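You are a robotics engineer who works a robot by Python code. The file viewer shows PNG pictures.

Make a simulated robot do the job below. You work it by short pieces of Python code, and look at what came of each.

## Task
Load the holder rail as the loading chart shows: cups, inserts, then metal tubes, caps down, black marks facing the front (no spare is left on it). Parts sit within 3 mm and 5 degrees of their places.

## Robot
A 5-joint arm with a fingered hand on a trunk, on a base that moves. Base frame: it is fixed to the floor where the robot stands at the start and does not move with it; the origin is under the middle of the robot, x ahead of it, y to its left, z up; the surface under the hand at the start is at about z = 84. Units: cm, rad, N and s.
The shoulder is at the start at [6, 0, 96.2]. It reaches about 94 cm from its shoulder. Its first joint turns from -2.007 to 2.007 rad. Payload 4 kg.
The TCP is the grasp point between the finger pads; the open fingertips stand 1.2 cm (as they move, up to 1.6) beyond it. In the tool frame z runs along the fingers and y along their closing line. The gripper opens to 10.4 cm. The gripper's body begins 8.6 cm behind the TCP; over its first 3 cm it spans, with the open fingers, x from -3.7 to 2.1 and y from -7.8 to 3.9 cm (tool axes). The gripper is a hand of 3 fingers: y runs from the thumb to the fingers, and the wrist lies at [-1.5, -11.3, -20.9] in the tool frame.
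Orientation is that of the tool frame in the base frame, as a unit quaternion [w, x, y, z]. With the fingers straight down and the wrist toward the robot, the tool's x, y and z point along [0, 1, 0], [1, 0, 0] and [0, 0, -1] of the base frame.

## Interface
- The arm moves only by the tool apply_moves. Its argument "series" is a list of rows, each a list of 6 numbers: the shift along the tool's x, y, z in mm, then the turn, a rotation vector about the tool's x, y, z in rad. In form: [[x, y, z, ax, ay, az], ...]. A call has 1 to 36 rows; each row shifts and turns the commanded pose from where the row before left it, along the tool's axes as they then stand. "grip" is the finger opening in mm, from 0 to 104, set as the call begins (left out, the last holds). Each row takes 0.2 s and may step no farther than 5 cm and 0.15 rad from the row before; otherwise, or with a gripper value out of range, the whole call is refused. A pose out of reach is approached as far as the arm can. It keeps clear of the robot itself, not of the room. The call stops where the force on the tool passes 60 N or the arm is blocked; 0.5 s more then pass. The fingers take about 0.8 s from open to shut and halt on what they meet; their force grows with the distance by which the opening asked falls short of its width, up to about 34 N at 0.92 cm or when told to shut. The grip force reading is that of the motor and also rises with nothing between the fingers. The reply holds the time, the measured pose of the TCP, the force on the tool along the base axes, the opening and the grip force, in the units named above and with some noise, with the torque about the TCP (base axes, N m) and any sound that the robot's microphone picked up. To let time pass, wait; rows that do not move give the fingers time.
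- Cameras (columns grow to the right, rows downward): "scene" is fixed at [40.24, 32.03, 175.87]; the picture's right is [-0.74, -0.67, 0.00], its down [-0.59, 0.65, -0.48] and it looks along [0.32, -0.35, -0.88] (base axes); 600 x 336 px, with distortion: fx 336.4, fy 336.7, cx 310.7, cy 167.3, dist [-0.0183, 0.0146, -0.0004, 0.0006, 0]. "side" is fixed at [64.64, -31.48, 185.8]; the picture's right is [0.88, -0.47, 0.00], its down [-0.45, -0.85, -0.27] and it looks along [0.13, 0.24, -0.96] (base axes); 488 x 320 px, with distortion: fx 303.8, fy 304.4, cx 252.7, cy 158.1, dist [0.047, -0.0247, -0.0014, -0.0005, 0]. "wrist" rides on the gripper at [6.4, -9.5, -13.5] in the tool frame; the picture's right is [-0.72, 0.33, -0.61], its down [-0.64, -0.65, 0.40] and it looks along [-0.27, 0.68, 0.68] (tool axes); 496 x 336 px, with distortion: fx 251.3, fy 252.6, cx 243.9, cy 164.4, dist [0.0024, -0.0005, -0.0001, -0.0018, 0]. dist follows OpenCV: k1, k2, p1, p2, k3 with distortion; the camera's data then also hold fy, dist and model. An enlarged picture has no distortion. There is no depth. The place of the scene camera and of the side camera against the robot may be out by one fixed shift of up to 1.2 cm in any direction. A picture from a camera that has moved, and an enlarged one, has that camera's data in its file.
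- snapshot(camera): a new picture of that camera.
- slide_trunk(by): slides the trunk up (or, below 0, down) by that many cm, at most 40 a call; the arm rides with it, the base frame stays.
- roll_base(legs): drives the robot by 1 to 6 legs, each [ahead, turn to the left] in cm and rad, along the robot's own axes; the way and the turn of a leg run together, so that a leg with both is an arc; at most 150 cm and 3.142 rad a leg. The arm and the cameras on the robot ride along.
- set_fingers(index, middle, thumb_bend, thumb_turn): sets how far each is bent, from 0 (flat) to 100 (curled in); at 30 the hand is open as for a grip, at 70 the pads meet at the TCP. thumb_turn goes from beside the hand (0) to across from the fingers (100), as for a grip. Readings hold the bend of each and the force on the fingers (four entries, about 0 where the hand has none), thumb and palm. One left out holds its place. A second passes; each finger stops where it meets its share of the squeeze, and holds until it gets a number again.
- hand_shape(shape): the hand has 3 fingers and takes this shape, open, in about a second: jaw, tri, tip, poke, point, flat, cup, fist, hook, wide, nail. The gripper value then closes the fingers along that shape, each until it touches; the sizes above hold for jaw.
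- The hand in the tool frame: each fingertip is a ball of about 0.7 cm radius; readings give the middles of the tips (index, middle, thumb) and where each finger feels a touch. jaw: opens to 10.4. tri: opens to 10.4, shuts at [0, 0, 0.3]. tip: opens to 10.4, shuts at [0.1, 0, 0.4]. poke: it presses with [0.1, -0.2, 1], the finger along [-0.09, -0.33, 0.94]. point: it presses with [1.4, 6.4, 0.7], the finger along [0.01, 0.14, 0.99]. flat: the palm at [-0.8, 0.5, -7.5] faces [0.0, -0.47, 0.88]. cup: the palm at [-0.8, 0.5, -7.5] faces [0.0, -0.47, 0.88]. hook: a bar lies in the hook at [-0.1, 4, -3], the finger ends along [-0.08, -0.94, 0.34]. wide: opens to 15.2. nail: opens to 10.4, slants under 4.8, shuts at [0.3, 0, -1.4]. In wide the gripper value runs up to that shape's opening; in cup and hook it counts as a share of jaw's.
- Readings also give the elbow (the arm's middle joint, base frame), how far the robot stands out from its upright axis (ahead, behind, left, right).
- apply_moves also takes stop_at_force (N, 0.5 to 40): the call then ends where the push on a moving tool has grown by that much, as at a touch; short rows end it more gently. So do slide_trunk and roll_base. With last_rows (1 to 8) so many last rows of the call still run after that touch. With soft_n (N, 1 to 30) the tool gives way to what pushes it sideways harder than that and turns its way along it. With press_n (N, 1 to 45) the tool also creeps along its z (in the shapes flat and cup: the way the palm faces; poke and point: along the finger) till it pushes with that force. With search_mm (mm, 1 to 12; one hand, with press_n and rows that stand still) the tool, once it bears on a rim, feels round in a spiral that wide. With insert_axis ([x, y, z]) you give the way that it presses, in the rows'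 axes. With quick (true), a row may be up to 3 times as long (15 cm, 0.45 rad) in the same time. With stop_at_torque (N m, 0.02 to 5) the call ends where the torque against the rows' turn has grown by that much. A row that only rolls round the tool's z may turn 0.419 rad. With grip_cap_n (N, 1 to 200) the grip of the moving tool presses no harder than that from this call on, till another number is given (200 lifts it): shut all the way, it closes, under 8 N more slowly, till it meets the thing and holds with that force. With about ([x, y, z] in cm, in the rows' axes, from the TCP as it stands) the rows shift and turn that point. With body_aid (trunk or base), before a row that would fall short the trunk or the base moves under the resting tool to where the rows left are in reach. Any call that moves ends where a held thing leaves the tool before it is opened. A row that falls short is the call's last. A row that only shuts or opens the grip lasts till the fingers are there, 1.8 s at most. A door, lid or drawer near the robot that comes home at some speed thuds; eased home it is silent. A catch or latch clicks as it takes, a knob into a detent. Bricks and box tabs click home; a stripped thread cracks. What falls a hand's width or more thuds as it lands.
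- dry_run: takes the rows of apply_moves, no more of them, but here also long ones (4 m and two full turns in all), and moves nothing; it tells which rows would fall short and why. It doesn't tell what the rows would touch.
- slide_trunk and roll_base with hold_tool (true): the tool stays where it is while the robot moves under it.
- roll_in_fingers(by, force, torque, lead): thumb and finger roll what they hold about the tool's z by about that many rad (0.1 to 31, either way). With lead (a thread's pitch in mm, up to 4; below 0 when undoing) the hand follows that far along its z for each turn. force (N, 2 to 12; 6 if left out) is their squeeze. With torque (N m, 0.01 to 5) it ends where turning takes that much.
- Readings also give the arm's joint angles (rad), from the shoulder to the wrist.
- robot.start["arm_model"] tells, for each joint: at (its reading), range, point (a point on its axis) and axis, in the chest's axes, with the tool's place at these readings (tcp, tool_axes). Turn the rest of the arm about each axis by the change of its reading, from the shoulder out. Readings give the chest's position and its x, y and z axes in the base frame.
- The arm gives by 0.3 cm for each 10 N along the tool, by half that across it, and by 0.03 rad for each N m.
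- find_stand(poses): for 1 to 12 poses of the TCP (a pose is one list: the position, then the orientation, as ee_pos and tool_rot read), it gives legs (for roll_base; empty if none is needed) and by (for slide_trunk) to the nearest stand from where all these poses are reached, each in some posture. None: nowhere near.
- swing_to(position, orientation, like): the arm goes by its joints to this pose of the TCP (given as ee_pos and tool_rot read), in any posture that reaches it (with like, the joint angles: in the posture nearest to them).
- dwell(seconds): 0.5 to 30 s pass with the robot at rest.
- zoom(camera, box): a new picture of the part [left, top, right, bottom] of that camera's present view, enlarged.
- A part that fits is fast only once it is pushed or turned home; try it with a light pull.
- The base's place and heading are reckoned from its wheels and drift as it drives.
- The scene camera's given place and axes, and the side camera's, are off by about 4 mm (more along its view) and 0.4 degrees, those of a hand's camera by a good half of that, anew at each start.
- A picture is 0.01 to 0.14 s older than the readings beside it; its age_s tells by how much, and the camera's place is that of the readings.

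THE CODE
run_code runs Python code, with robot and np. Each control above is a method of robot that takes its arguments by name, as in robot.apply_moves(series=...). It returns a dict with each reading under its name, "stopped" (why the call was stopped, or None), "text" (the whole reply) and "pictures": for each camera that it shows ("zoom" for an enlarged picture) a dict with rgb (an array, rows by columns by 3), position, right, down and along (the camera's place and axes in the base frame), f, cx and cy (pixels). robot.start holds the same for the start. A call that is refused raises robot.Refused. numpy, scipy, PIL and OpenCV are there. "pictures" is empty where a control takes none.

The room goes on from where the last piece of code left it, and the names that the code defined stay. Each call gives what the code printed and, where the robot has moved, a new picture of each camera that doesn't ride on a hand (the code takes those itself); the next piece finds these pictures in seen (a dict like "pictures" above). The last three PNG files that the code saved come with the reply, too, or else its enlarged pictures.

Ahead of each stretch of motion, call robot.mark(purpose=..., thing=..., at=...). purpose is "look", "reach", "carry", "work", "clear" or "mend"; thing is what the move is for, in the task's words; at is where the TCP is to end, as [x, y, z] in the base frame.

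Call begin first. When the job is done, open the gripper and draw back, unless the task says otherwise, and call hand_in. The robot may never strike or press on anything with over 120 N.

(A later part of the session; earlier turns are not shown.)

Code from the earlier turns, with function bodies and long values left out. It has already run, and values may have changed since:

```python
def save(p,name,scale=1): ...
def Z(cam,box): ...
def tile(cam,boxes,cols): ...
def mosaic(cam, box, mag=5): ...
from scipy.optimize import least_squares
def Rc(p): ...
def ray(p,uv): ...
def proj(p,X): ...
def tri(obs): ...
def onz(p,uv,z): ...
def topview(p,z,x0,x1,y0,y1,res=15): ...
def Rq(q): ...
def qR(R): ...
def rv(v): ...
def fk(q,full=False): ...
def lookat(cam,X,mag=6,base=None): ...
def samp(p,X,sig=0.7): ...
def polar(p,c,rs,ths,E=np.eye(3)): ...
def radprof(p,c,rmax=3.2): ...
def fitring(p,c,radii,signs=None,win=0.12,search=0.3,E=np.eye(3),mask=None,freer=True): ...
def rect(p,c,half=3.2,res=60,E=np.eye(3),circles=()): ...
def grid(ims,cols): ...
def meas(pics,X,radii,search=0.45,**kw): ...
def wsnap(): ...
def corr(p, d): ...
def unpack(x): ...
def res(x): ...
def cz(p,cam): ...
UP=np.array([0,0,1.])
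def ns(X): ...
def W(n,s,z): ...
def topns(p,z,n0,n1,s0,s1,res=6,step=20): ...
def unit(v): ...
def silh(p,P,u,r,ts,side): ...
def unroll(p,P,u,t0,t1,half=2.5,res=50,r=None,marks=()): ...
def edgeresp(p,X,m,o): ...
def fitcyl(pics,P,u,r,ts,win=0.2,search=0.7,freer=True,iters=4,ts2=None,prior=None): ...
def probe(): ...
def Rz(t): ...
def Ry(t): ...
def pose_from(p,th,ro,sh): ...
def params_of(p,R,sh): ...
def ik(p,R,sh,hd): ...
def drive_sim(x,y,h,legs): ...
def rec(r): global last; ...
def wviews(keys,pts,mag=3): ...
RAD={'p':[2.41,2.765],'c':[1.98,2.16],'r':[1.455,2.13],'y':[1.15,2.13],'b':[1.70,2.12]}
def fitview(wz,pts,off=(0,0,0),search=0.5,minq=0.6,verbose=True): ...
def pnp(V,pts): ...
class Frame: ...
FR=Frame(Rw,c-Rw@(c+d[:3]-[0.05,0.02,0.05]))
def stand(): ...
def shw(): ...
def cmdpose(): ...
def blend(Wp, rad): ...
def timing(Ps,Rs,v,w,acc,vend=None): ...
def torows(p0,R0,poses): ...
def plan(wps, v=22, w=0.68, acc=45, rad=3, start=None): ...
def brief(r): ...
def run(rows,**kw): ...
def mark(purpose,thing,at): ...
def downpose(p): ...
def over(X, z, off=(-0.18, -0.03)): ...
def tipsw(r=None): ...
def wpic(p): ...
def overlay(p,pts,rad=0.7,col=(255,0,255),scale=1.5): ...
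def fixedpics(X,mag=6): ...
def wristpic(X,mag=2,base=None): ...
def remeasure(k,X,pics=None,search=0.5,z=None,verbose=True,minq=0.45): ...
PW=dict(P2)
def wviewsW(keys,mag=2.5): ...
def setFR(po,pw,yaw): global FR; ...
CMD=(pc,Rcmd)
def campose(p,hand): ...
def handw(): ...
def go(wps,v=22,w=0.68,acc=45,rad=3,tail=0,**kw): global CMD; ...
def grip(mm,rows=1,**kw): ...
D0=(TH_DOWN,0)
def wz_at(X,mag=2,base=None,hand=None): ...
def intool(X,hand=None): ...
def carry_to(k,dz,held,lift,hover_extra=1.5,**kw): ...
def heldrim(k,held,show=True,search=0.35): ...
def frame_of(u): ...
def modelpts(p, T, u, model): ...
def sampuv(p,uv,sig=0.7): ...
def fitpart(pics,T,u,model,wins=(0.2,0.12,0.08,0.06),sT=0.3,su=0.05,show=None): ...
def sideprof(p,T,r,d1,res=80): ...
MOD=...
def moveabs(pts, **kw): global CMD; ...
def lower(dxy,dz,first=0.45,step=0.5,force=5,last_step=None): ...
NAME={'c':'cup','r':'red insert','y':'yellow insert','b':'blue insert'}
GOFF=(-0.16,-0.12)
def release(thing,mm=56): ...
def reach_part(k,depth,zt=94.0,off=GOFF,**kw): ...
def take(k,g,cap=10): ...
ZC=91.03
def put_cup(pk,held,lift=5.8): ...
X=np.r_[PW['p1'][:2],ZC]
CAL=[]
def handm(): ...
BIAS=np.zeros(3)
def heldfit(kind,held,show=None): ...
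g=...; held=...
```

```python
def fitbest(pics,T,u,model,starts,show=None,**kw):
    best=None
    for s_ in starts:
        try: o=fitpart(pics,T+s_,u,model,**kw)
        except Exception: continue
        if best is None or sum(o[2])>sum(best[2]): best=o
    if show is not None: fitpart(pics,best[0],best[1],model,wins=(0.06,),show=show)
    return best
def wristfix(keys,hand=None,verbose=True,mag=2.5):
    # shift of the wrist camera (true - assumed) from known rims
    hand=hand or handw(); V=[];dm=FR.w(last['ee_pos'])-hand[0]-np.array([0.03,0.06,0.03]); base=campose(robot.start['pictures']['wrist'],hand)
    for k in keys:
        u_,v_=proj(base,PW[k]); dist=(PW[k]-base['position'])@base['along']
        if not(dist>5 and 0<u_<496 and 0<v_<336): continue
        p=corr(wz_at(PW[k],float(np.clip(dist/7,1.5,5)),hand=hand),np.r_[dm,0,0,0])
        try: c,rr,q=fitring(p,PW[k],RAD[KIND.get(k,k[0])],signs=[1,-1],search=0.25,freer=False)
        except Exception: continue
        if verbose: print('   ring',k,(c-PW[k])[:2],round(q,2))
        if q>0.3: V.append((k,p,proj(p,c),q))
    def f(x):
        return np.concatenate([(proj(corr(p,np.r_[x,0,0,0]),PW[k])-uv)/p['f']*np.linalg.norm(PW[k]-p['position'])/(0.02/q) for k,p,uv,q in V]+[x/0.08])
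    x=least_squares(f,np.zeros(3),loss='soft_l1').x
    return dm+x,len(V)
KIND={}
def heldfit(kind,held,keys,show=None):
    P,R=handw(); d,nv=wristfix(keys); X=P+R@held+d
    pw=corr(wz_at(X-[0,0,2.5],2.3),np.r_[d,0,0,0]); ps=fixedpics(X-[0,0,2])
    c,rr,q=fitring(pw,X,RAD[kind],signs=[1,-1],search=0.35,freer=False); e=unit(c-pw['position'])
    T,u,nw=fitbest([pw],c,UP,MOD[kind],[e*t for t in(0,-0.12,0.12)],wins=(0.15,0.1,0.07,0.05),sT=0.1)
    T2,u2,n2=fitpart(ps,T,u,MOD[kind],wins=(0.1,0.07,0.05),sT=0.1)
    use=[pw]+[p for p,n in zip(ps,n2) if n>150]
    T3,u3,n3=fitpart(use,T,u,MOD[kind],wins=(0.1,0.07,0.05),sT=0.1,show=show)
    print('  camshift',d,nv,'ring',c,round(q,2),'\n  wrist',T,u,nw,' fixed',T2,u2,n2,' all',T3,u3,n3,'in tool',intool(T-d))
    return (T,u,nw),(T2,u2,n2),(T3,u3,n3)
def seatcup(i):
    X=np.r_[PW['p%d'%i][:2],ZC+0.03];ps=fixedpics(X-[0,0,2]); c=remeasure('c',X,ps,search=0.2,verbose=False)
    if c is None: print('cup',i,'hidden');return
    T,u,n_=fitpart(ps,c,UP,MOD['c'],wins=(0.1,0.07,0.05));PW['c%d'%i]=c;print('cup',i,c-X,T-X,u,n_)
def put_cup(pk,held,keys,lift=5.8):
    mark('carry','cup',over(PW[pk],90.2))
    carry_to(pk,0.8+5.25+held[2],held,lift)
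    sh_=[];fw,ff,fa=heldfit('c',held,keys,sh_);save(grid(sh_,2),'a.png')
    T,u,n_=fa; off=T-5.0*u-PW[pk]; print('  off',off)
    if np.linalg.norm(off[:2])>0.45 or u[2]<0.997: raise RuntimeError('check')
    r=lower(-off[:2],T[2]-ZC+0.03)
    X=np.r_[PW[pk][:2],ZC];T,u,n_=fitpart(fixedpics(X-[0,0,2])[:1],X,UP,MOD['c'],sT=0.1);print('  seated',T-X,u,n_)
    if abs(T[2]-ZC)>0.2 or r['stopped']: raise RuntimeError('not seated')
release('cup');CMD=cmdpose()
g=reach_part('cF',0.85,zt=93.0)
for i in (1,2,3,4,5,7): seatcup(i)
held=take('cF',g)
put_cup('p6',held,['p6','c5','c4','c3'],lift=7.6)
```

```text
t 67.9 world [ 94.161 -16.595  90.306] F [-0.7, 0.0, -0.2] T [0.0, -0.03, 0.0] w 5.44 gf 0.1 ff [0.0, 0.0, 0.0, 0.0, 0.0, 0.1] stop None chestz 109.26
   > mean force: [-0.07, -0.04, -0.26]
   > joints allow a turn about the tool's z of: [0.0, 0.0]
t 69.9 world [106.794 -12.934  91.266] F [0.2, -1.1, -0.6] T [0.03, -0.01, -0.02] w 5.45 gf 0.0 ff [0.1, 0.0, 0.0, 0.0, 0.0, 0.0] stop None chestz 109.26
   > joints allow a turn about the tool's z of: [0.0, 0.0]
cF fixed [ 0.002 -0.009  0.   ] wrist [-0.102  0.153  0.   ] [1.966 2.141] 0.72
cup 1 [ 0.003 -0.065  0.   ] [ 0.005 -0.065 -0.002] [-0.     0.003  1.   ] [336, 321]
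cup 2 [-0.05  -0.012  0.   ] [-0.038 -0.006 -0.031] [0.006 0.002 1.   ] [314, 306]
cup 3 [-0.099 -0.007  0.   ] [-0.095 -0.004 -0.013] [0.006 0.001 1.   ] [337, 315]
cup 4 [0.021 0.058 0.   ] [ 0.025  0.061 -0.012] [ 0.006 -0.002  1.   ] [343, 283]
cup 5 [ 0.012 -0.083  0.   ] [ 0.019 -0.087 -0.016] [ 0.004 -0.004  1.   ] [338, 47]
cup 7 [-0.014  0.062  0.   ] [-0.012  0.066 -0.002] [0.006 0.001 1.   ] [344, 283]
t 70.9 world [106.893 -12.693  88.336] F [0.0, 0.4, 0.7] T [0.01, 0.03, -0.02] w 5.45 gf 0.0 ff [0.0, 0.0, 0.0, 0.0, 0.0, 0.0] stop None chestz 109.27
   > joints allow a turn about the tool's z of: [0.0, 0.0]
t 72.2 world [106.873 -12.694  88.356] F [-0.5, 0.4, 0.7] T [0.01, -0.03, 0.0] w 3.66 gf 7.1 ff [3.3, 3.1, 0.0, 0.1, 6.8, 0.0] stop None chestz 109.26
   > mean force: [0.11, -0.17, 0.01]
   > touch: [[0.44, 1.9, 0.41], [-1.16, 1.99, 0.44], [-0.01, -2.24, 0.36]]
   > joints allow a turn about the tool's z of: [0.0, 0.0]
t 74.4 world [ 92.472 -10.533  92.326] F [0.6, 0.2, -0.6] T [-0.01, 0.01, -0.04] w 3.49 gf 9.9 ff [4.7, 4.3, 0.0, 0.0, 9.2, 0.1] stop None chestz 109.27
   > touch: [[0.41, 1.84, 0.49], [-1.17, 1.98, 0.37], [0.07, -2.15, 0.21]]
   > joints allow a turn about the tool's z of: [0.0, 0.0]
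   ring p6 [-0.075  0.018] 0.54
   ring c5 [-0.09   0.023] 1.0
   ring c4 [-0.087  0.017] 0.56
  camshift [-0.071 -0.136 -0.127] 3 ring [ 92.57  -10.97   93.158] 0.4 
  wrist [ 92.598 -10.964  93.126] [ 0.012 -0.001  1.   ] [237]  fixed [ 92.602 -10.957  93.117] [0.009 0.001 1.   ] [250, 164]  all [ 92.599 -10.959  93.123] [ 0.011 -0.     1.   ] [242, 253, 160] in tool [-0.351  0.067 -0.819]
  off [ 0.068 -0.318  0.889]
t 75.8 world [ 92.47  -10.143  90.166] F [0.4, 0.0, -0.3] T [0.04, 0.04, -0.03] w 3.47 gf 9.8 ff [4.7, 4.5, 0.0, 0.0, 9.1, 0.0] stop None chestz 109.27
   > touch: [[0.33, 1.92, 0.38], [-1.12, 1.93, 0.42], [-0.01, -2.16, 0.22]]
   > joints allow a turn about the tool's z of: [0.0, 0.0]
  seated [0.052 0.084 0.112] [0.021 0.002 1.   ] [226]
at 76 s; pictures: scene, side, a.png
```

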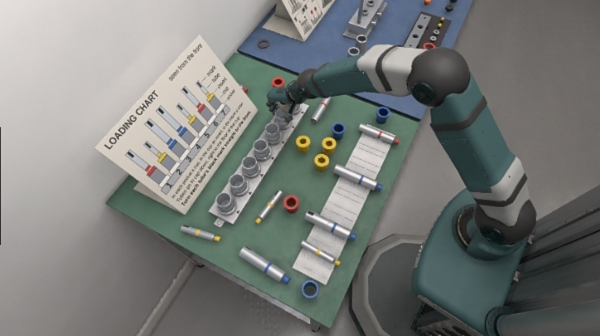

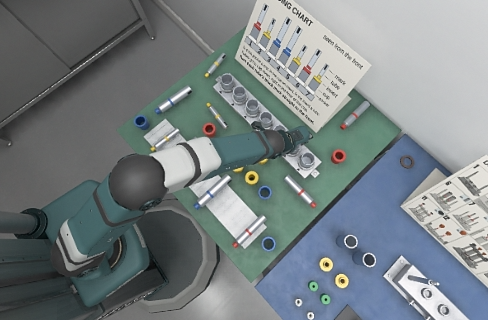

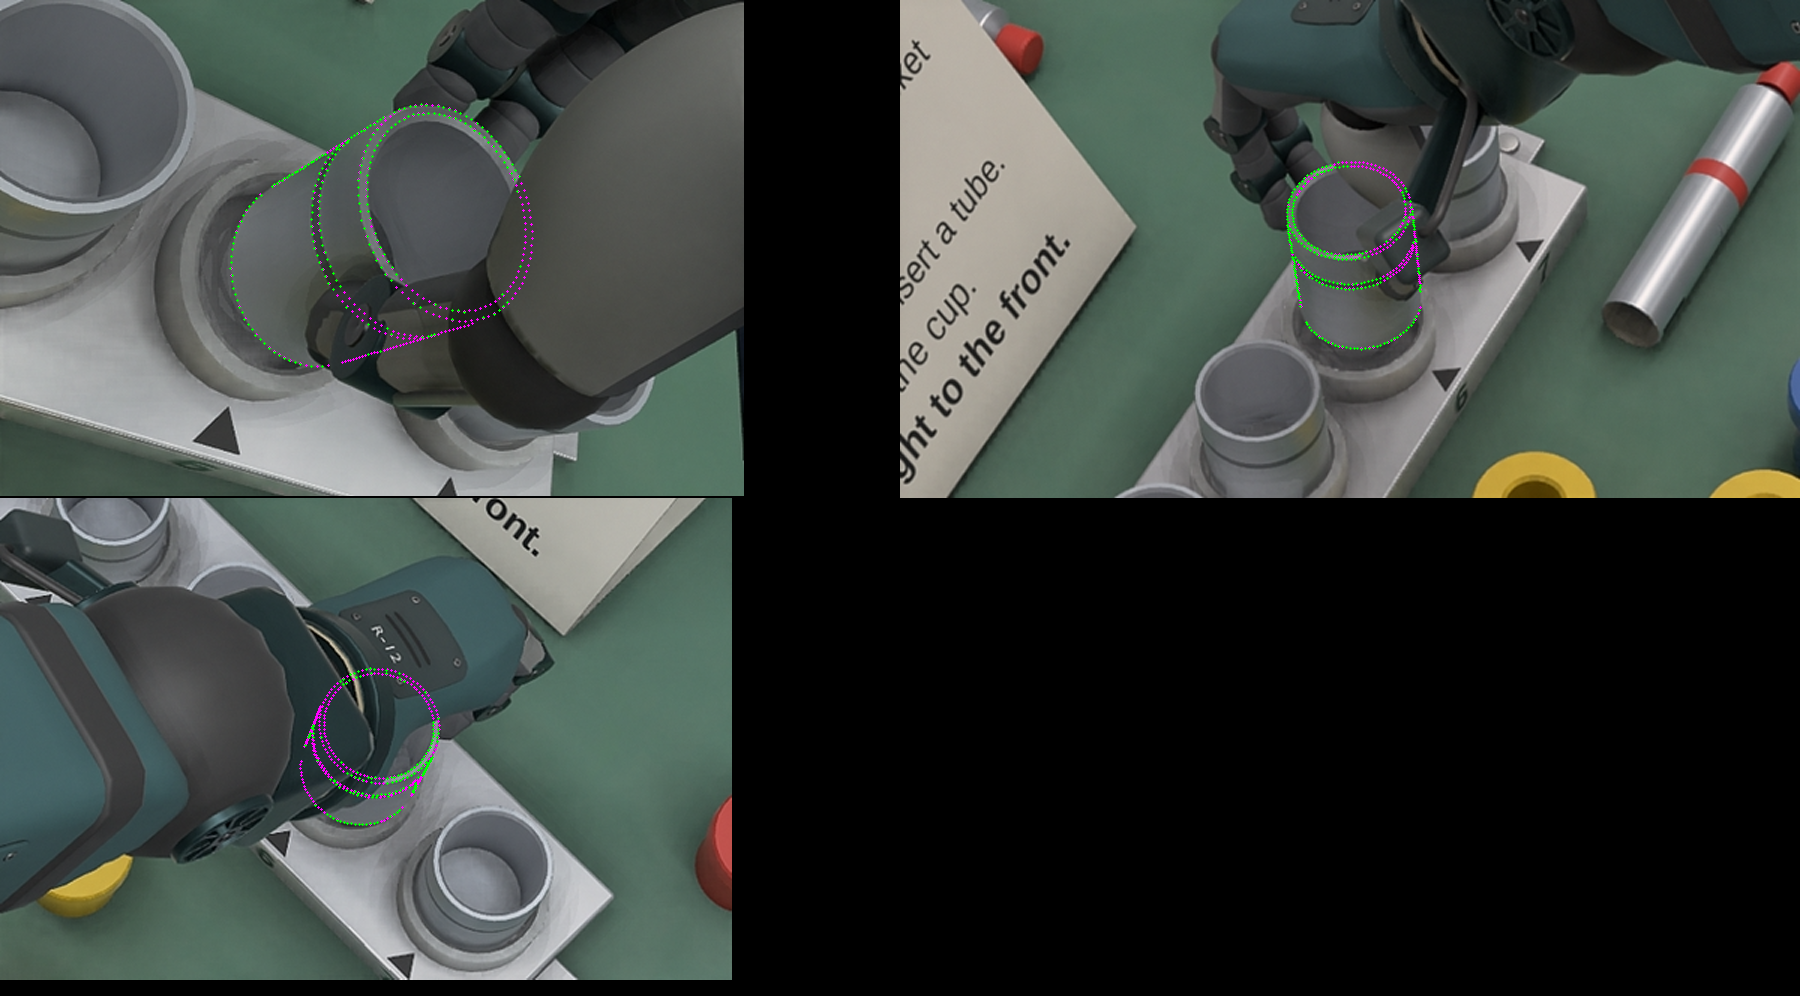

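```python
ZI=92.06
def ringkeys(i):
    ks=[]
    for j in (i,i-1,i-2,i+1):
        if 1<=j<=7: ks.append('i%d'%j if 'i%d'%j in PW else 'c%d'%j)
    return [k for k in ks if k in PW]
def seatins(i,kind):
    X=np.r_[PW['c%d'%i][:2],ZI];ps=fixedpics(X-[0,0,1]); c=remeasure(kind,X,ps,search=0.25,verbose=False)
    if c is None: print('insert',i,'hidden');return
    T,u,n_=fitpart(ps,c,UP,MOD[kind][:3],wins=(0.1,0.07,0.05));PW['i%d'%i]=c;KIND['i%d'%i]=kind;print('insert',i,kind,(c-PW['p%d'%i])[:2],T-X,u,n_)
def hover_insert(kind,i,held):
    ck='c%d'%i; mark('carry',NAME[kind],over(PW[ck],92))
    carry_to(ck,0.8+4.47+held[2],held,5,hover_extra=1.6)
    sh_=[];fw,ff,fa=heldfit(kind,held,ringkeys(i),sh_);save(grid(sh_,2),'a.png')
    T,u,n_=fa; off=T-4.3*u-PW[ck]; print('  off',off)
    if np.linalg.norm(off[:2])>0.5 or u[2]<0.997 or n_[0]<130: raise RuntimeError('check')
    return T,u,off
def seat_insert(kind,i,T,u,off):
    dz=T[2]-ZI+0.05; P,_=handw(); off2=(T-0.5*u-PW['c%d'%i])[:2]
    a=P-np.r_[off[:2],0.45]; b=P-np.r_[off[:2],1.4]; c=P-np.r_[0.4*off[:2]+0.6*off2,dz]
    r=moveabs(list(np.linspace(a,b,3))+list(np.linspace(b,c,int(np.ceil((dz-1.4)/0.5))+1)[1:]),stop_at_force=5)
    X=np.r_[PW['c%d'%i][:2],ZI];d=FR.w(last['ee_pos'])-P
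    T,u,n_=fitbest(fixedpics(X-[0,0,1])[:1],X,UP,MOD[kind][:3],[np.zeros(3)],sT=0.08);print('  seated',T-X,u,n_,'went down',d[2],'of',dz)
    if abs(d[2]+dz)>0.3: raise RuntimeError('not seated')
GOFF=(-0.22,-0.1)
release('cup')
g=reach_part('r2',0.1,zt=93.0,off=GOFF)
seatcup(6)
held=take('r2',g)
T,u,off=hover_insert('r',6,held)
```

```text
t 77.0 world [ 92.48  -10.153  90.156] F [0.4, -0.2, 0.2] T [0.03, -0.03, -0.01] w 5.56 gf 0.0 ff [0.1, 0.0, 0.1, 0.1, 0.1, 0.0] stop None chestz 109.26
   > mean force: [-0.18, 0.15, -0.35]
   > joints allow a turn about the tool's z of: [0.0, 0.0]
t 79.0 world [104.98  -20.473  90.386] F [-0.4, -0.6, -0.2] T [0.01, 0.03, 0.03] w 5.56 gf 0.1 ff [0.0, 0.0, 0.0, 0.1, 0.1, 0.0] stop None chestz 109.27
   > joints allow a turn about the tool's z of: [0.0, 0.0]
r2 fixed [ 0.007 -0.005  0.   ] wrist [-0.229  0.132  0.   ] [1.43  2.152] 0.67
cup 6 [0.063 0.031 0.   ] [ 0.074  0.023 -0.021] [ 0.005 -0.     1.   ] [354, 118]
t 79.9 world [104.82  -20.424  88.376] F [-0.2, 0.2, -0.3] T [-0.02, 0.01, -0.02] w 5.56 gf 0.0 ff [0.1, 0.1, 0.1, 0.0, 0.0, 0.0] stop None chestz 109.26
   > joints allow a turn about the tool's z of: [0.0, 0.0]
t 81.4 world [104.82  -20.434  88.396] F [-0.7, 0.4, -0.4] T [-0.01, -0.02, 0.0] w 3.67 gf 6.4 ff [4.5, 3.1, 0.0, 0.0, 7.6, 0.1] stop None chestz 109.26
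   > mean force: [0.01, 0.12, 0.0]
   > touch: [[0.32, 2.05, 0.35], [-0.94, 2.08, 0.47], [-0.03, -2.14, 0.28]]
   > joints allow a turn about the tool's z of: [0.0, 0.0]
t 83.7 world [ 92.59  -10.172  96.116] F [-0.1, 0.4, 1.1] T [0.02, -0.04, -0.01] w 3.58 gf 7.1 ff [4.1, 3.0, 0.0, 0.0, 6.3, 0.1] stop None chestz 109.27
   > touch: [[0.29, 1.97, 0.42], [-0.83, 2.02, 0.42], [0.01, -2.21, 0.28]]
   > joints allow a turn about the tool's z of: [0.0, 0.0]
   ring c6 [-0.17   0.138] 0.49
   ring c5 [-0.154  0.126] 0.97
   ring c4 [-0.126  0.118] 0.61
   ring c7 [-0.198  0.162] 0.32
  camshift [ 0.054  0.032 -0.098] 4 ring [ 92.699 -10.601  96.232] 0.43 
  wrist [ 92.729 -10.608  96.195] [ 0.007 -0.006  1.   ] [177]  fixed [ 92.743 -10.607  96.204] [ 0.001 -0.007  1.   ] [187, 109]  all [ 92.758 -10.62   96.173] [ 0.01  -0.007  1.   ] [175, 179] in tool [-0.253  0.033 -0.062]
  off [0.177 0.02  0.813]
at 84 s; pictures: scene, side, a.png
```

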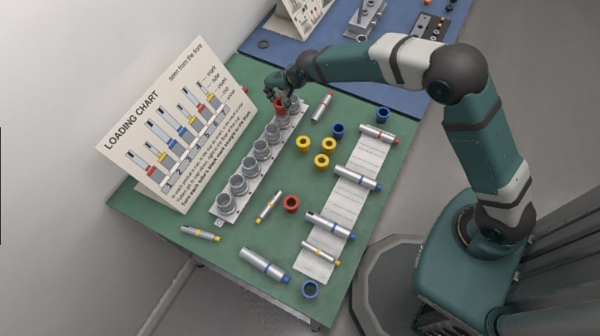

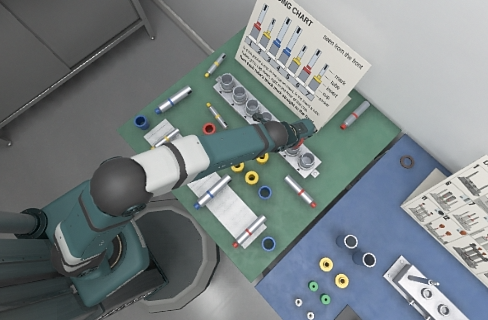

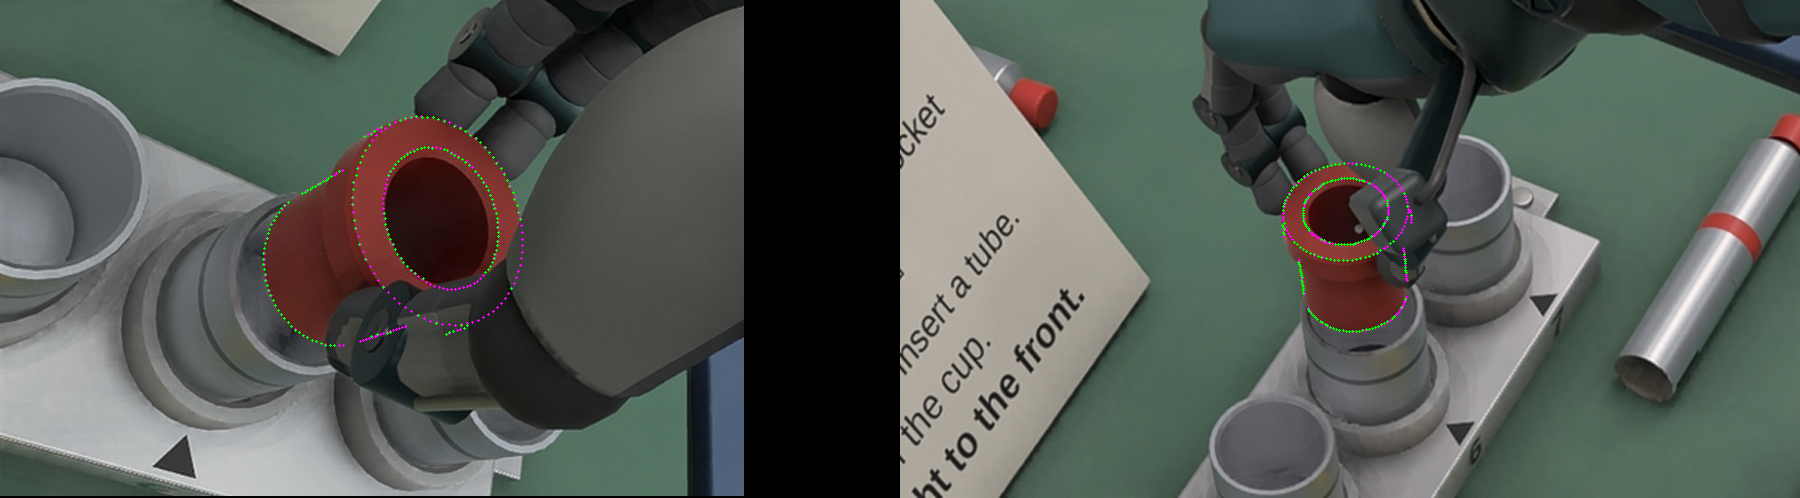

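```python
seat_insert('r',6,T,u,off)
save(grid([q_['rgb'] for q_ in fixedpics(PW['c6'])+[wz_at(PW['c6'],2.3)]],2),'a.png',1.3)
```

```text
t 85.9 world [ 92.492 -10.443  92.056] F [0.5, -0.6, 0.3] T [0.03, -0.02, 0.01] w 3.68 gf 7.0 ff [4.4, 3.0, 0.0, 0.0, 6.5, 0.1] stop None chestz 109.26
   > touch: [[0.28, 2.02, 0.38], [-0.77, 2.01, 0.37], [0.07, -2.24, 0.32]]
   > joints allow a turn about the tool's z of: [0.0, 0.0]
  seated [-0.035 -0.097  0.021] [ 0.047 -0.111  0.993] [77] went down -4.173633313380705 of 4.162533361463292
at 86 s; pictures: scene, side, a.png
```

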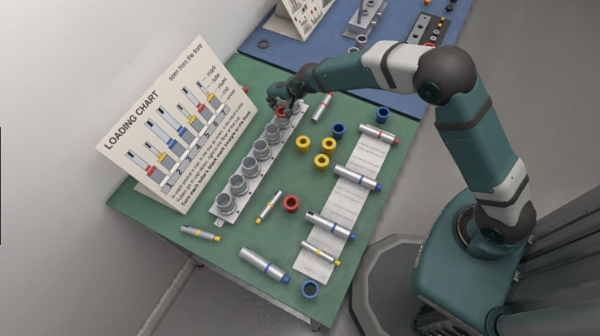

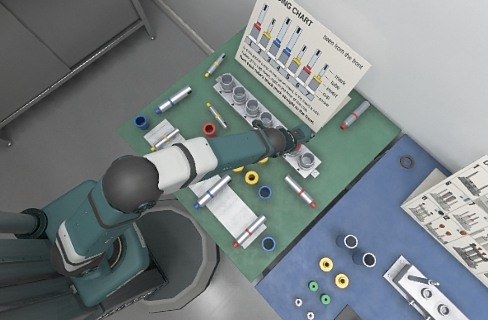

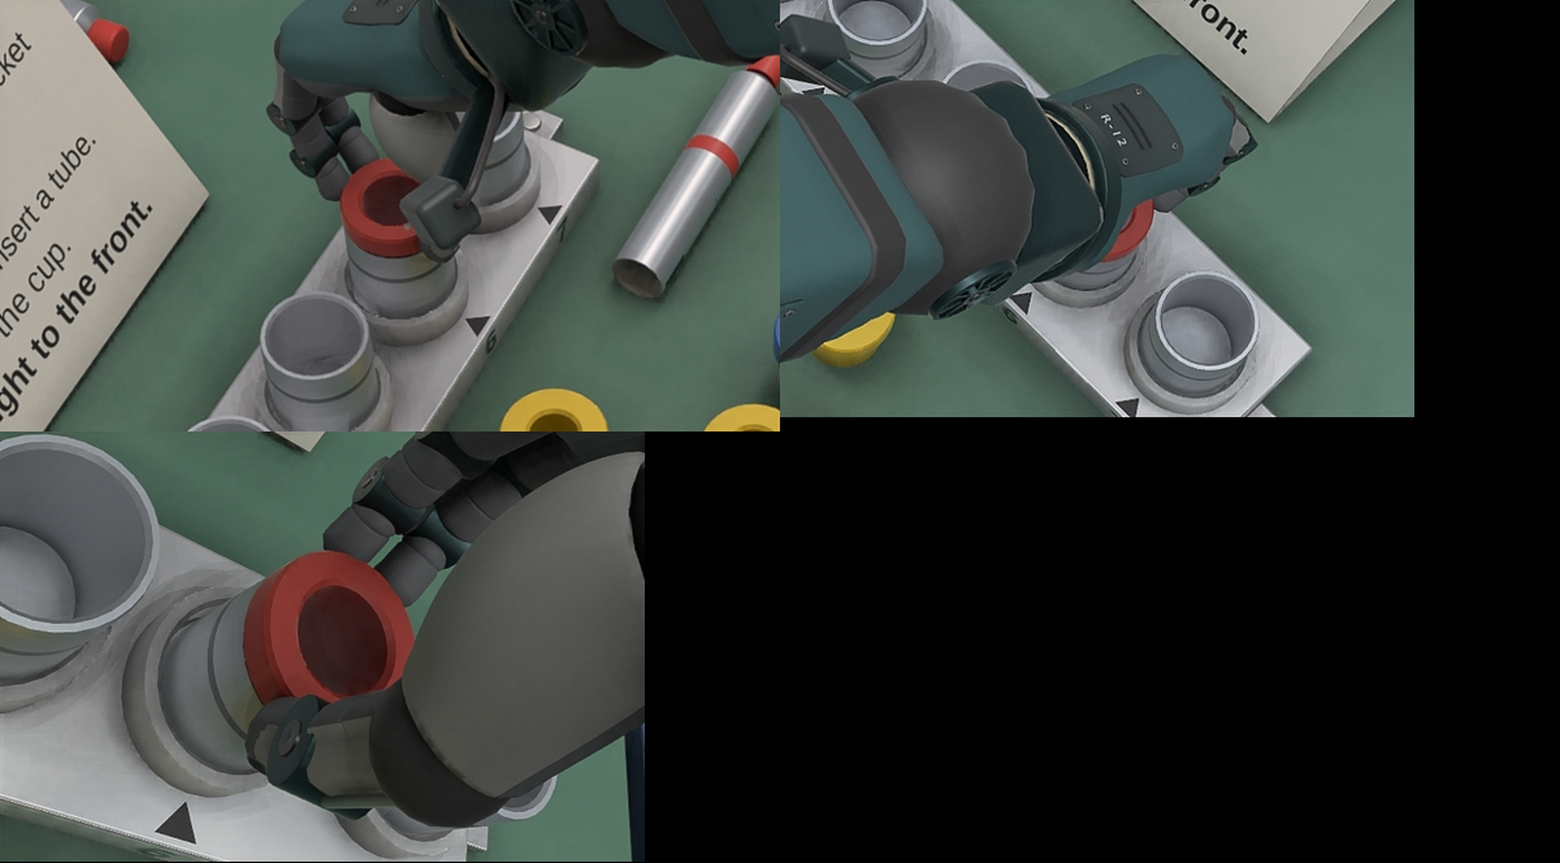

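```python
prev=(6,'r')
def do_insert(k,i,mm=56):
    global prev
    release(NAME[prev[1]],mm)
    g=reach_part(k,0.1,zt=94.0,off=GOFF)
    seatins(*prev)
    x=remeasure('c',PW['c%d'%i],search=0.15,verbose=False)
    if x is not None: print('target cup moved by',x-PW['c%d'%i]); PW['c%d'%i]=x
    held=take(k,g)
    T,u,off=hover_insert(k[0],i,held)
    seat_insert(k[0],i,T,u,off); prev=(i,k[0])
do_insert('y1',7)
do_insert('b2',4)
```

```text
t 87.1 world [ 92.492 -10.443  92.096] F [-0.1, -0.9, 0.6] T [-0.04, 0.0, -0.03] w 5.47 gf 0.1 ff [0.1, 0.0, 0.1, 0.0, 0.0, 0.1] stop None chestz 109.26
   > mean force: [-0.04, -0.05, 0.08]
   > joints allow a turn about the tool's z of: [0.0, 0.0]
t 88.9 world [81.541 -8.295 90.526] F [-0.6, 0.5, 0.7] T [-0.01, 0.03, 0.01] w 5.47 gf 0.0 ff [0.0, 0.0, 0.0, 0.0, 0.1, 0.0] stop None chestz 109.27
   > joints allow a turn about the tool's z of: [0.0, 0.0]
y1 fixed [ 0.009 -0.005  0.   ] wrist [0.038 0.148 0.   ] [1.15  2.114] 0.71
insert 6 r [-0.009 -0.098] [-0.079 -0.12   0.026] [ 0.003 -0.005  1.   ] [183, 172]
target cup moved by [-0.009 -0.005  0.   ]
t 89.8 world [81.651 -8.255 88.396] F [0.2, 0.6, -0.5] T [0.02, -0.03, 0.01] w 5.47 gf 0.1 ff [0.1, 0.0, 0.0, 0.0, 0.0, 0.1] stop None chestz 109.27
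   > joints allow a turn about the tool's z of: [0.0, 0.0]
t 91.1 world [81.631 -8.255 88.366] F [-0.2, -0.8, -0.8] T [0.0, -0.02, 0.02] w 3.65 gf 7.3 ff [2.6, 3.2, 0.0, 0.1, 6.1, 0.0] stop None chestz 109.26
   > mean force: [0.08, -0.35, 0.07]
   > touch: [[0.48, 2.05, 0.41], [-0.86, 1.9, 0.42], [0.15, -2.29, 0.39]]
   > joints allow a turn about the tool's z of: [0.0, 0.0]
t 93.3 world [ 94.142 -16.665  96.216] F [-0.7, 0.6, -1.2] T [0.01, -0.03, -0.01] w 3.73 gf 7.0 ff [3.9, 3.1, 0.0, 0.0, 6.6, 0.0] stop None chestz 109.27
   > touch: [[0.42, 2.02, 0.42], [-0.91, 1.92, 0.33], [0.15, -2.3, 0.42]]
   > joints allow a turn about the tool's z of: [0.0, 0.0]
   ring c7 [-0.052  0.082] 0.53
   ring i6 [-0.084  0.079] 0.92
  camshift [-0.151 -0.04  -0.025] 2 ring [ 94.198 -17.057  96.305] 0.62 
  wrist [ 94.141 -17.002  96.401] [ 0.019 -0.013  1.   ] [201]  fixed [ 94.139 -17.008  96.426] [ 0.02 -0.01  1.  ] [180, 90]  all [ 94.139 -17.001  96.42 ] [ 0.021 -0.014  1.   ] [200, 180] in tool [-0.204 -0.023 -0.196]
  off [-0.166  0.031  1.061]
t 95.8 world [ 94.492 -16.843  91.956] F [-1.8, -0.1, 1.8] T [0.01, 0.01, -0.01] w 3.73 gf 6.8 ff [3.5, 2.8, 0.0, 0.0, 7.1, 0.1] stop None chestz 109.27
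   > touch: [[0.39, 1.91, 0.43], [-0.87, 1.87, 0.44], [0.09, -2.33, 0.28]]
   > joints allow a turn about the tool's z of: [0.0, 0.0]
  seated [ 0.066 -0.098  0.102] [-0.062 -0.078  0.995] [73] went down -4.273633313380699 of 4.409875399615703
t 96.8 world [ 94.441 -16.663  91.716] F [-0.9, 0.2, 0.4] T [0.0, -0.02, -0.01] w 5.5 gf 0.1 ff [0.0, 0.0, 0.1, 0.0, 0.0, 0.0] stop None chestz 109.26
   > mean force: [-0.27, 0.12, 1.06]
   > joints allow a turn about the tool's z of: [0.0, 0.0]
t 99.7 world [ 70.216 -34.28   90.296] F [-0.2, -0.3, 0.2] T [-0.03, 0.02, 0.02] w 5.5 gf 0.0 ff [0.0, 0.0, 0.0, 0.1, 0.0, 0.0] stop None chestz 109.27
   > joints allow a turn about the tool's z of: [0.0, 0.0]
b2 fixed [ 0.004 -0.018  0.   ] wrist [-0.021  0.115  0.   ] [1.706 2.122] 0.67
insert 7 y [ 0.109 -0.036] [ 0.126 -0.084  0.03 ] [0.005 0.001 1.   ] [184, 173]
target cup moved by [-0.008  0.     0.   ]
t 100.7 world [ 70.126 -34.23   88.446] F [0.3, 0.0, 0.1] T [0.01, -0.01, 0.01] w 5.5 gf 0.1 ff [0.0, 0.0, 0.0, 0.1, 0.1, 0.0] stop None chestz 109.27
   > joints allow a turn about the tool's z of: [0.0, 0.0]
t 102.0 world [ 70.136 -34.24   88.476] F [-0.6, -0.7, -0.3] T [0.03, -0.01, -0.01] w 3.77 gf 6.6 ff [3.0, 0.7, 0.0, 0.0, 3.7, 0.0] stop None chestz 109.26
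   > mean force: [0.01, -0.28, 0.28]
   > touch: [[0.42, 1.96, 0.42], [-0.78, 2.04, 0.39], [0.02, -2.22, 0.3]]
   > joints allow a turn about the tool's z of: [0.0, 0.0]
t 105.5 world [89.06   2.471 95.886] F [-0.1, -0.3, 0.2] T [0.02, 0.01, 0.0] w 3.75 gf 9.8 ff [6.8, 2.7, 0.0, 0.0, 9.3, 0.0] stop None chestz 109.26
   > touch: [[0.47, 1.97, 0.41], [-0.82, 1.97, 0.31], [0.02, -2.17, 0.37]]
   > joints allow a turn about the tool's z of: [0.0, 0.0]
   ring c4 [-0.07   0.024] 0.56
   ring c3 [-0.081 -0.021] 0.9
   ring c2 [-0.086 -0.039] 0.88
   ring c5 [-0.096  0.095] 0.49
  camshift [ 0.035 -0.034 -0.285] 4 ring [89.157  2.302 96.045] 0.41 
  wrist [89.148  2.3   96.068] [0.01  0.017 1.   ] [186]  fixed [89.112  2.299 96.112] [0.015 0.021 1.   ] [182, 154]  all [89.118  2.304 96.105] [0.014 0.021 1.   ] [174, 176, 150] in tool [-0.123  0.05  -0.123]
  off [0.068 0.007 0.747]
t 107.7 world [88.75   2.45  92.106] F [-0.3, -0.4, 0.2] T [0.02, 0.03, 0.02] w 3.75 gf 9.7 ff [6.8, 2.8, 0.1, 0.0, 9.2, 0.0] stop None chestz 109.26
   > touch: [[0.54, 1.99, 0.36], [-0.74, 1.96, 0.32], [-0.01, -2.19, 0.26]]
   > joints allow a turn about the tool's z of: [0.0, 0.0]
  seated [ 0.012  0.082 -0.037] [ 0.106 -0.051  0.993] [116] went down -4.123633313380694 of 4.095199720924444
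at 108 s; pictures: scene, side, a.png
```

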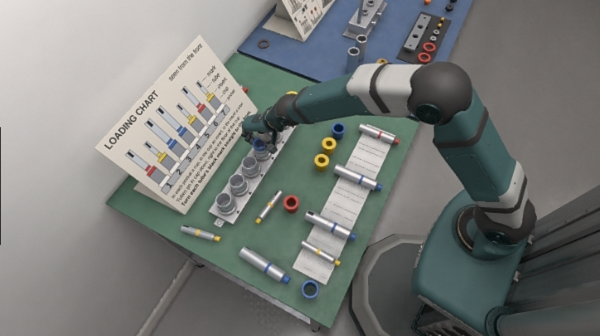

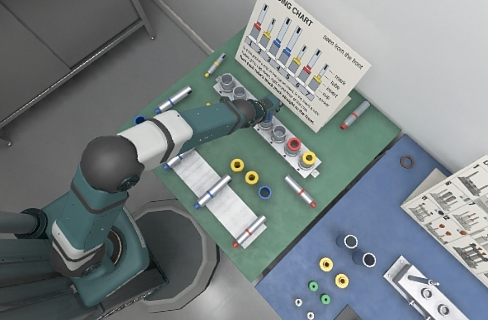

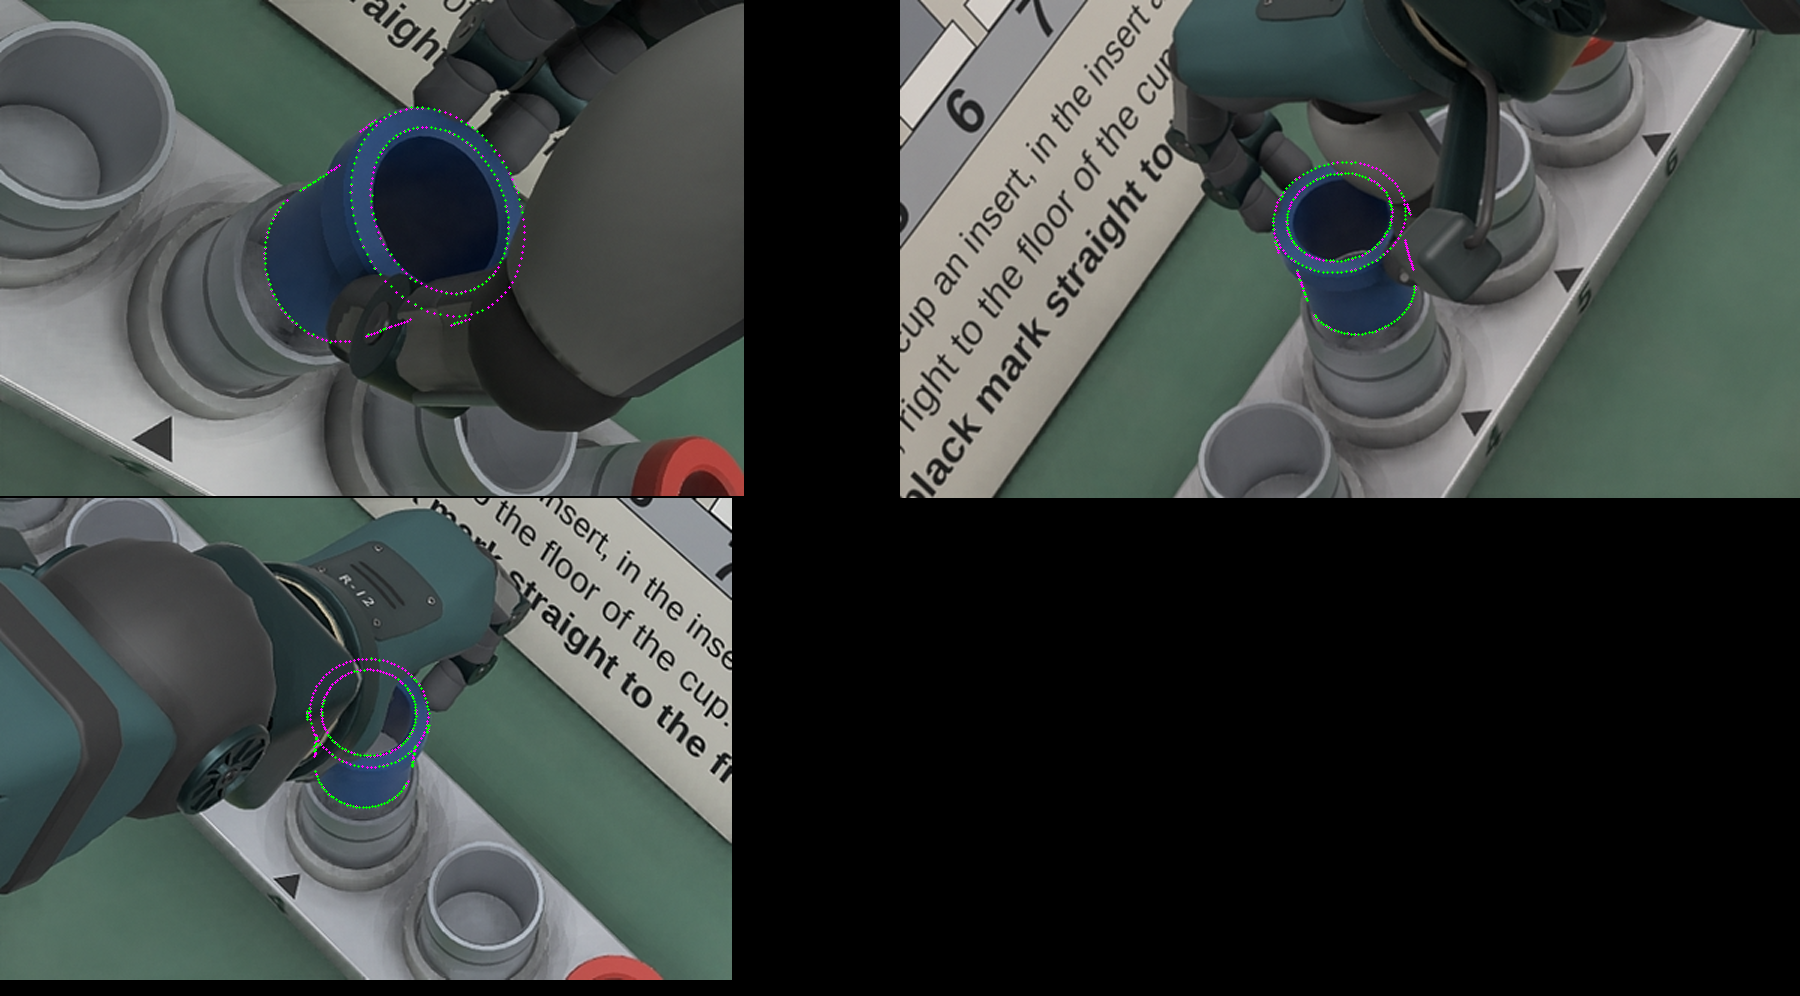

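```python
do_insert('y3',5)
do_insert('b1',3)
```

```text
t 108.9 world [88.879  2.55  92.136] F [-0.3, 0.0, -0.2] T [-0.01, 0.02, 0.01] w 5.55 gf 0.1 ff [0.0, 0.0, 0.0, 0.0, 0.0, 0.0] stop None chestz 109.26
   > mean force: [-0.23, 0.2, -0.1]
   > joints allow a turn about the tool's z of: [0.0, 0.0]
t 111.1 world [ 75.235 -13.215  90.386] F [0.9, 0.0, -0.6] T [0.0, 0.01, -0.04] w 5.54 gf 0.1 ff [0.0, 0.0, 0.0, 0.0, 0.1, 0.1] stop None chestz 109.27
   > joints allow a turn about the tool's z of: [0.0, 0.0]
y3 fixed [ 0.017 -0.002  0.   ] wrist [-0.006  0.126  0.   ] [1.153 2.118] 0.76
insert 4 b [-0.002  0.077] [-0.014  0.019  0.018] [ 0.003 -0.002  1.   ] [189, 175]
target cup moved by [-0.008  0.001  0.   ]
t 111.9 world [ 75.195 -13.226  88.186] F [-0.4, -0.4, -0.2] T [-0.01, -0.02, -0.02] w 5.54 gf 0.0 ff [0.0, 0.1, 0.0, 0.0, 0.0, 0.1] stop None chestz 109.26
   > joints allow a turn about the tool's z of: [0.0, 0.0]
t 113.2 world [ 75.185 -13.236  88.226] F [0.4, -0.2, 1.0] T [0.01, 0.04, 0.02] w 3.75 gf 5.2 ff [2.7, 0.4, 0.0, 0.1, 3.1, 0.1] stop None chestz 109.26
   > mean force: [0.17, -0.08, 0.0]
   > touch: [[0.49, 2.06, 0.5], [-0.76, 1.97, 0.38], [0.0, -2.15, 0.3]]
   > joints allow a turn about the tool's z of: [0.0, 0.0]
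t 115.7 world [90.891 -4.15  95.996] F [1.1, -0.6, -0.5] T [0.03, 0.04, 0.0] w 3.67 gf 9.4 ff [7.0, 2.4, 0.0, 0.0, 9.8, 0.1] stop None chestz 109.27
   > touch: [[0.54, 2.02, 0.47], [-0.94, 2.0, 0.42], [0.08, -2.22, 0.35]]
   > joints allow a turn about the tool's z of: [0.0, 0.0]
   ring c5 [-0.068  0.062] 0.54
   ring i4 [-0.06   0.067] 0.94
   ring c3 [-0.061  0.066] 0.66
   ring i6 [-0.082  0.077] 0.3
  camshift [ 0.122 -0.177 -0.263] 3 ring [91.084 -4.42  96.067] 0.62 
  wrist [90.996 -4.371 96.18 ] [0.007 0.004 1.   ] [204]  fixed [91.    -4.37  96.198] [0.007 0.008 1.   ] [195, 124]  all [90.992 -4.369 96.198] [0.007 0.004 1.   ] [198, 195] in tool [-0.104  0.062 -0.213]
  off [ 0.233 -0.058  0.838]
t 117.9 world [90.621 -4.151 91.976] F [0.4, 0.6, -0.9] T [0.0, 0.01, 0.03] w 3.66 gf 9.4 ff [7.1, 2.5, 0.0, 0.0, 9.9, 0.1] stop None chestz 109.26
   > touch: [[0.57, 2.13, 0.45], [-0.95, 1.98, 0.21], [0.07, -2.2, 0.31]]
   > joints allow a turn about the tool's z of: [0.0, 0.0]
  seated [0.073 0.013 0.053] [0.006 0.014 1.   ] [134] went down -4.253633313380703 of 4.18794234357654
t 119.1 world [90.611 -4.162 92.026] F [-0.9, -0.8, 0.6] T [0.01, 0.02, -0.01] w 5.52 gf 0.0 ff [0.1, 0.0, 0.0, 0.0, 0.1, 0.0] stop None chestz 109.26
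   > mean force: [0.04, 0.17, -0.23]
   > joints allow a turn about the tool's z of: [0.0, 0.0]
t 121.6 world [ 76.996 -19.757  90.356] F [0.0, -0.6, -0.1] T [-0.01, -0.01, -0.03] w 5.56 gf 0.0 ff [0.0, 0.0, 0.0, 0.1, 0.0, 0.1] stop None chestz 109.27
   > joints allow a turn about the tool's z of: [0.0, 0.0]
b1 fixed [ 0.028 -0.031  0.   ] wrist [-0.031  0.195  0.   ] [1.69  2.165] 0.7
insert 5 y [-0.042 -0.047] [-0.053  0.041  0.031] [ 0.003 -0.002  1.   ] [178, 175]
target cup moved by [-0.002 -0.001  0.   ]
t 122.4 world [ 76.755 -19.618  88.366] F [0.3, -0.4, 0.0] T [-0.01, -0.01, 0.01] w 5.56 gf 0.0 ff [0.0, 0.1, 0.1, 0.0, 0.0, 0.0] stop None chestz 109.26
   > joints allow a turn about the tool's z of: [0.0, 0.0]
t 123.7 world [ 76.755 -19.618  88.386] F [0.4, -1.0, 0.4] T [-0.03, 0.01, -0.02] w 3.88 gf 7.1 ff [4.0, 1.9, 0.0, 0.1, 5.9, 0.0] stop None chestz 109.26
   > mean force: [-0.11, -0.03, 0.15]
   > touch: [[0.39, 1.99, 0.4], [-0.96, 1.93, 0.39], [-0.1, -2.22, 0.36]]
   > joints allow a turn about the tool's z of: [0.0, 0.0]
t 126.5 world [87.21   8.622 96.156] F [-0.4, 1.7, 0.0] T [0.01, 0.0, 0.0] w 3.59 gf 10.4 ff [6.1, 2.8, 0.1, 0.1, 8.7, 0.0] stop None chestz 109.26
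   > touch: [[0.56, 2.03, 0.44], [-0.97, 2.01, 0.37], [0.03, -2.2, 0.33]]
   > joints allow a turn about the tool's z of: [0.0, 0.0]
   ring c3 [-0.094  0.023] 0.48
   ring c2 [-0.098  0.022] 0.97
   ring c1 [-0.089  0.007] 0.94
   ring i4 [-0.12   0.071] 0.47
  camshift [ 0.106 -0.24  -0.058] 4 ring [87.364  8.453 96.272] 0.38 
  wrist [87.373  8.458 96.263] [0.004 0.024 1.   ] [188]  fixed [87.349  8.459 96.35 ] [-0.002  0.021  1.   ] [176, 152]  all [87.368  8.457 96.29 ] [0.003 0.021 1.   ] [186, 168, 139] in tool [-0.11   0.089 -0.091]
  off [ 0.233 -0.166  0.931]
t 128.7 world [86.989  8.921 91.996] F [1.0, -0.4, -0.3] T [0.02, 0.01, -0.02] w 3.67 gf 9.4 ff [6.6, 2.7, 0.0, 0.0, 9.0, 0.0] stop None chestz 109.26
   > touch: [[0.46, 1.98, 0.46], [-1.05, 2.05, 0.27], [0.02, -2.2, 0.26]]
   > joints allow a turn about the tool's z of: [0.0, 0.0]
  seated [ 0.005  0.164 -0.017] [0.009 0.047 0.999] [104] went down -4.233633313380693 of 4.279743219531812
at 129 s; pictures: scene, side, a.png
```

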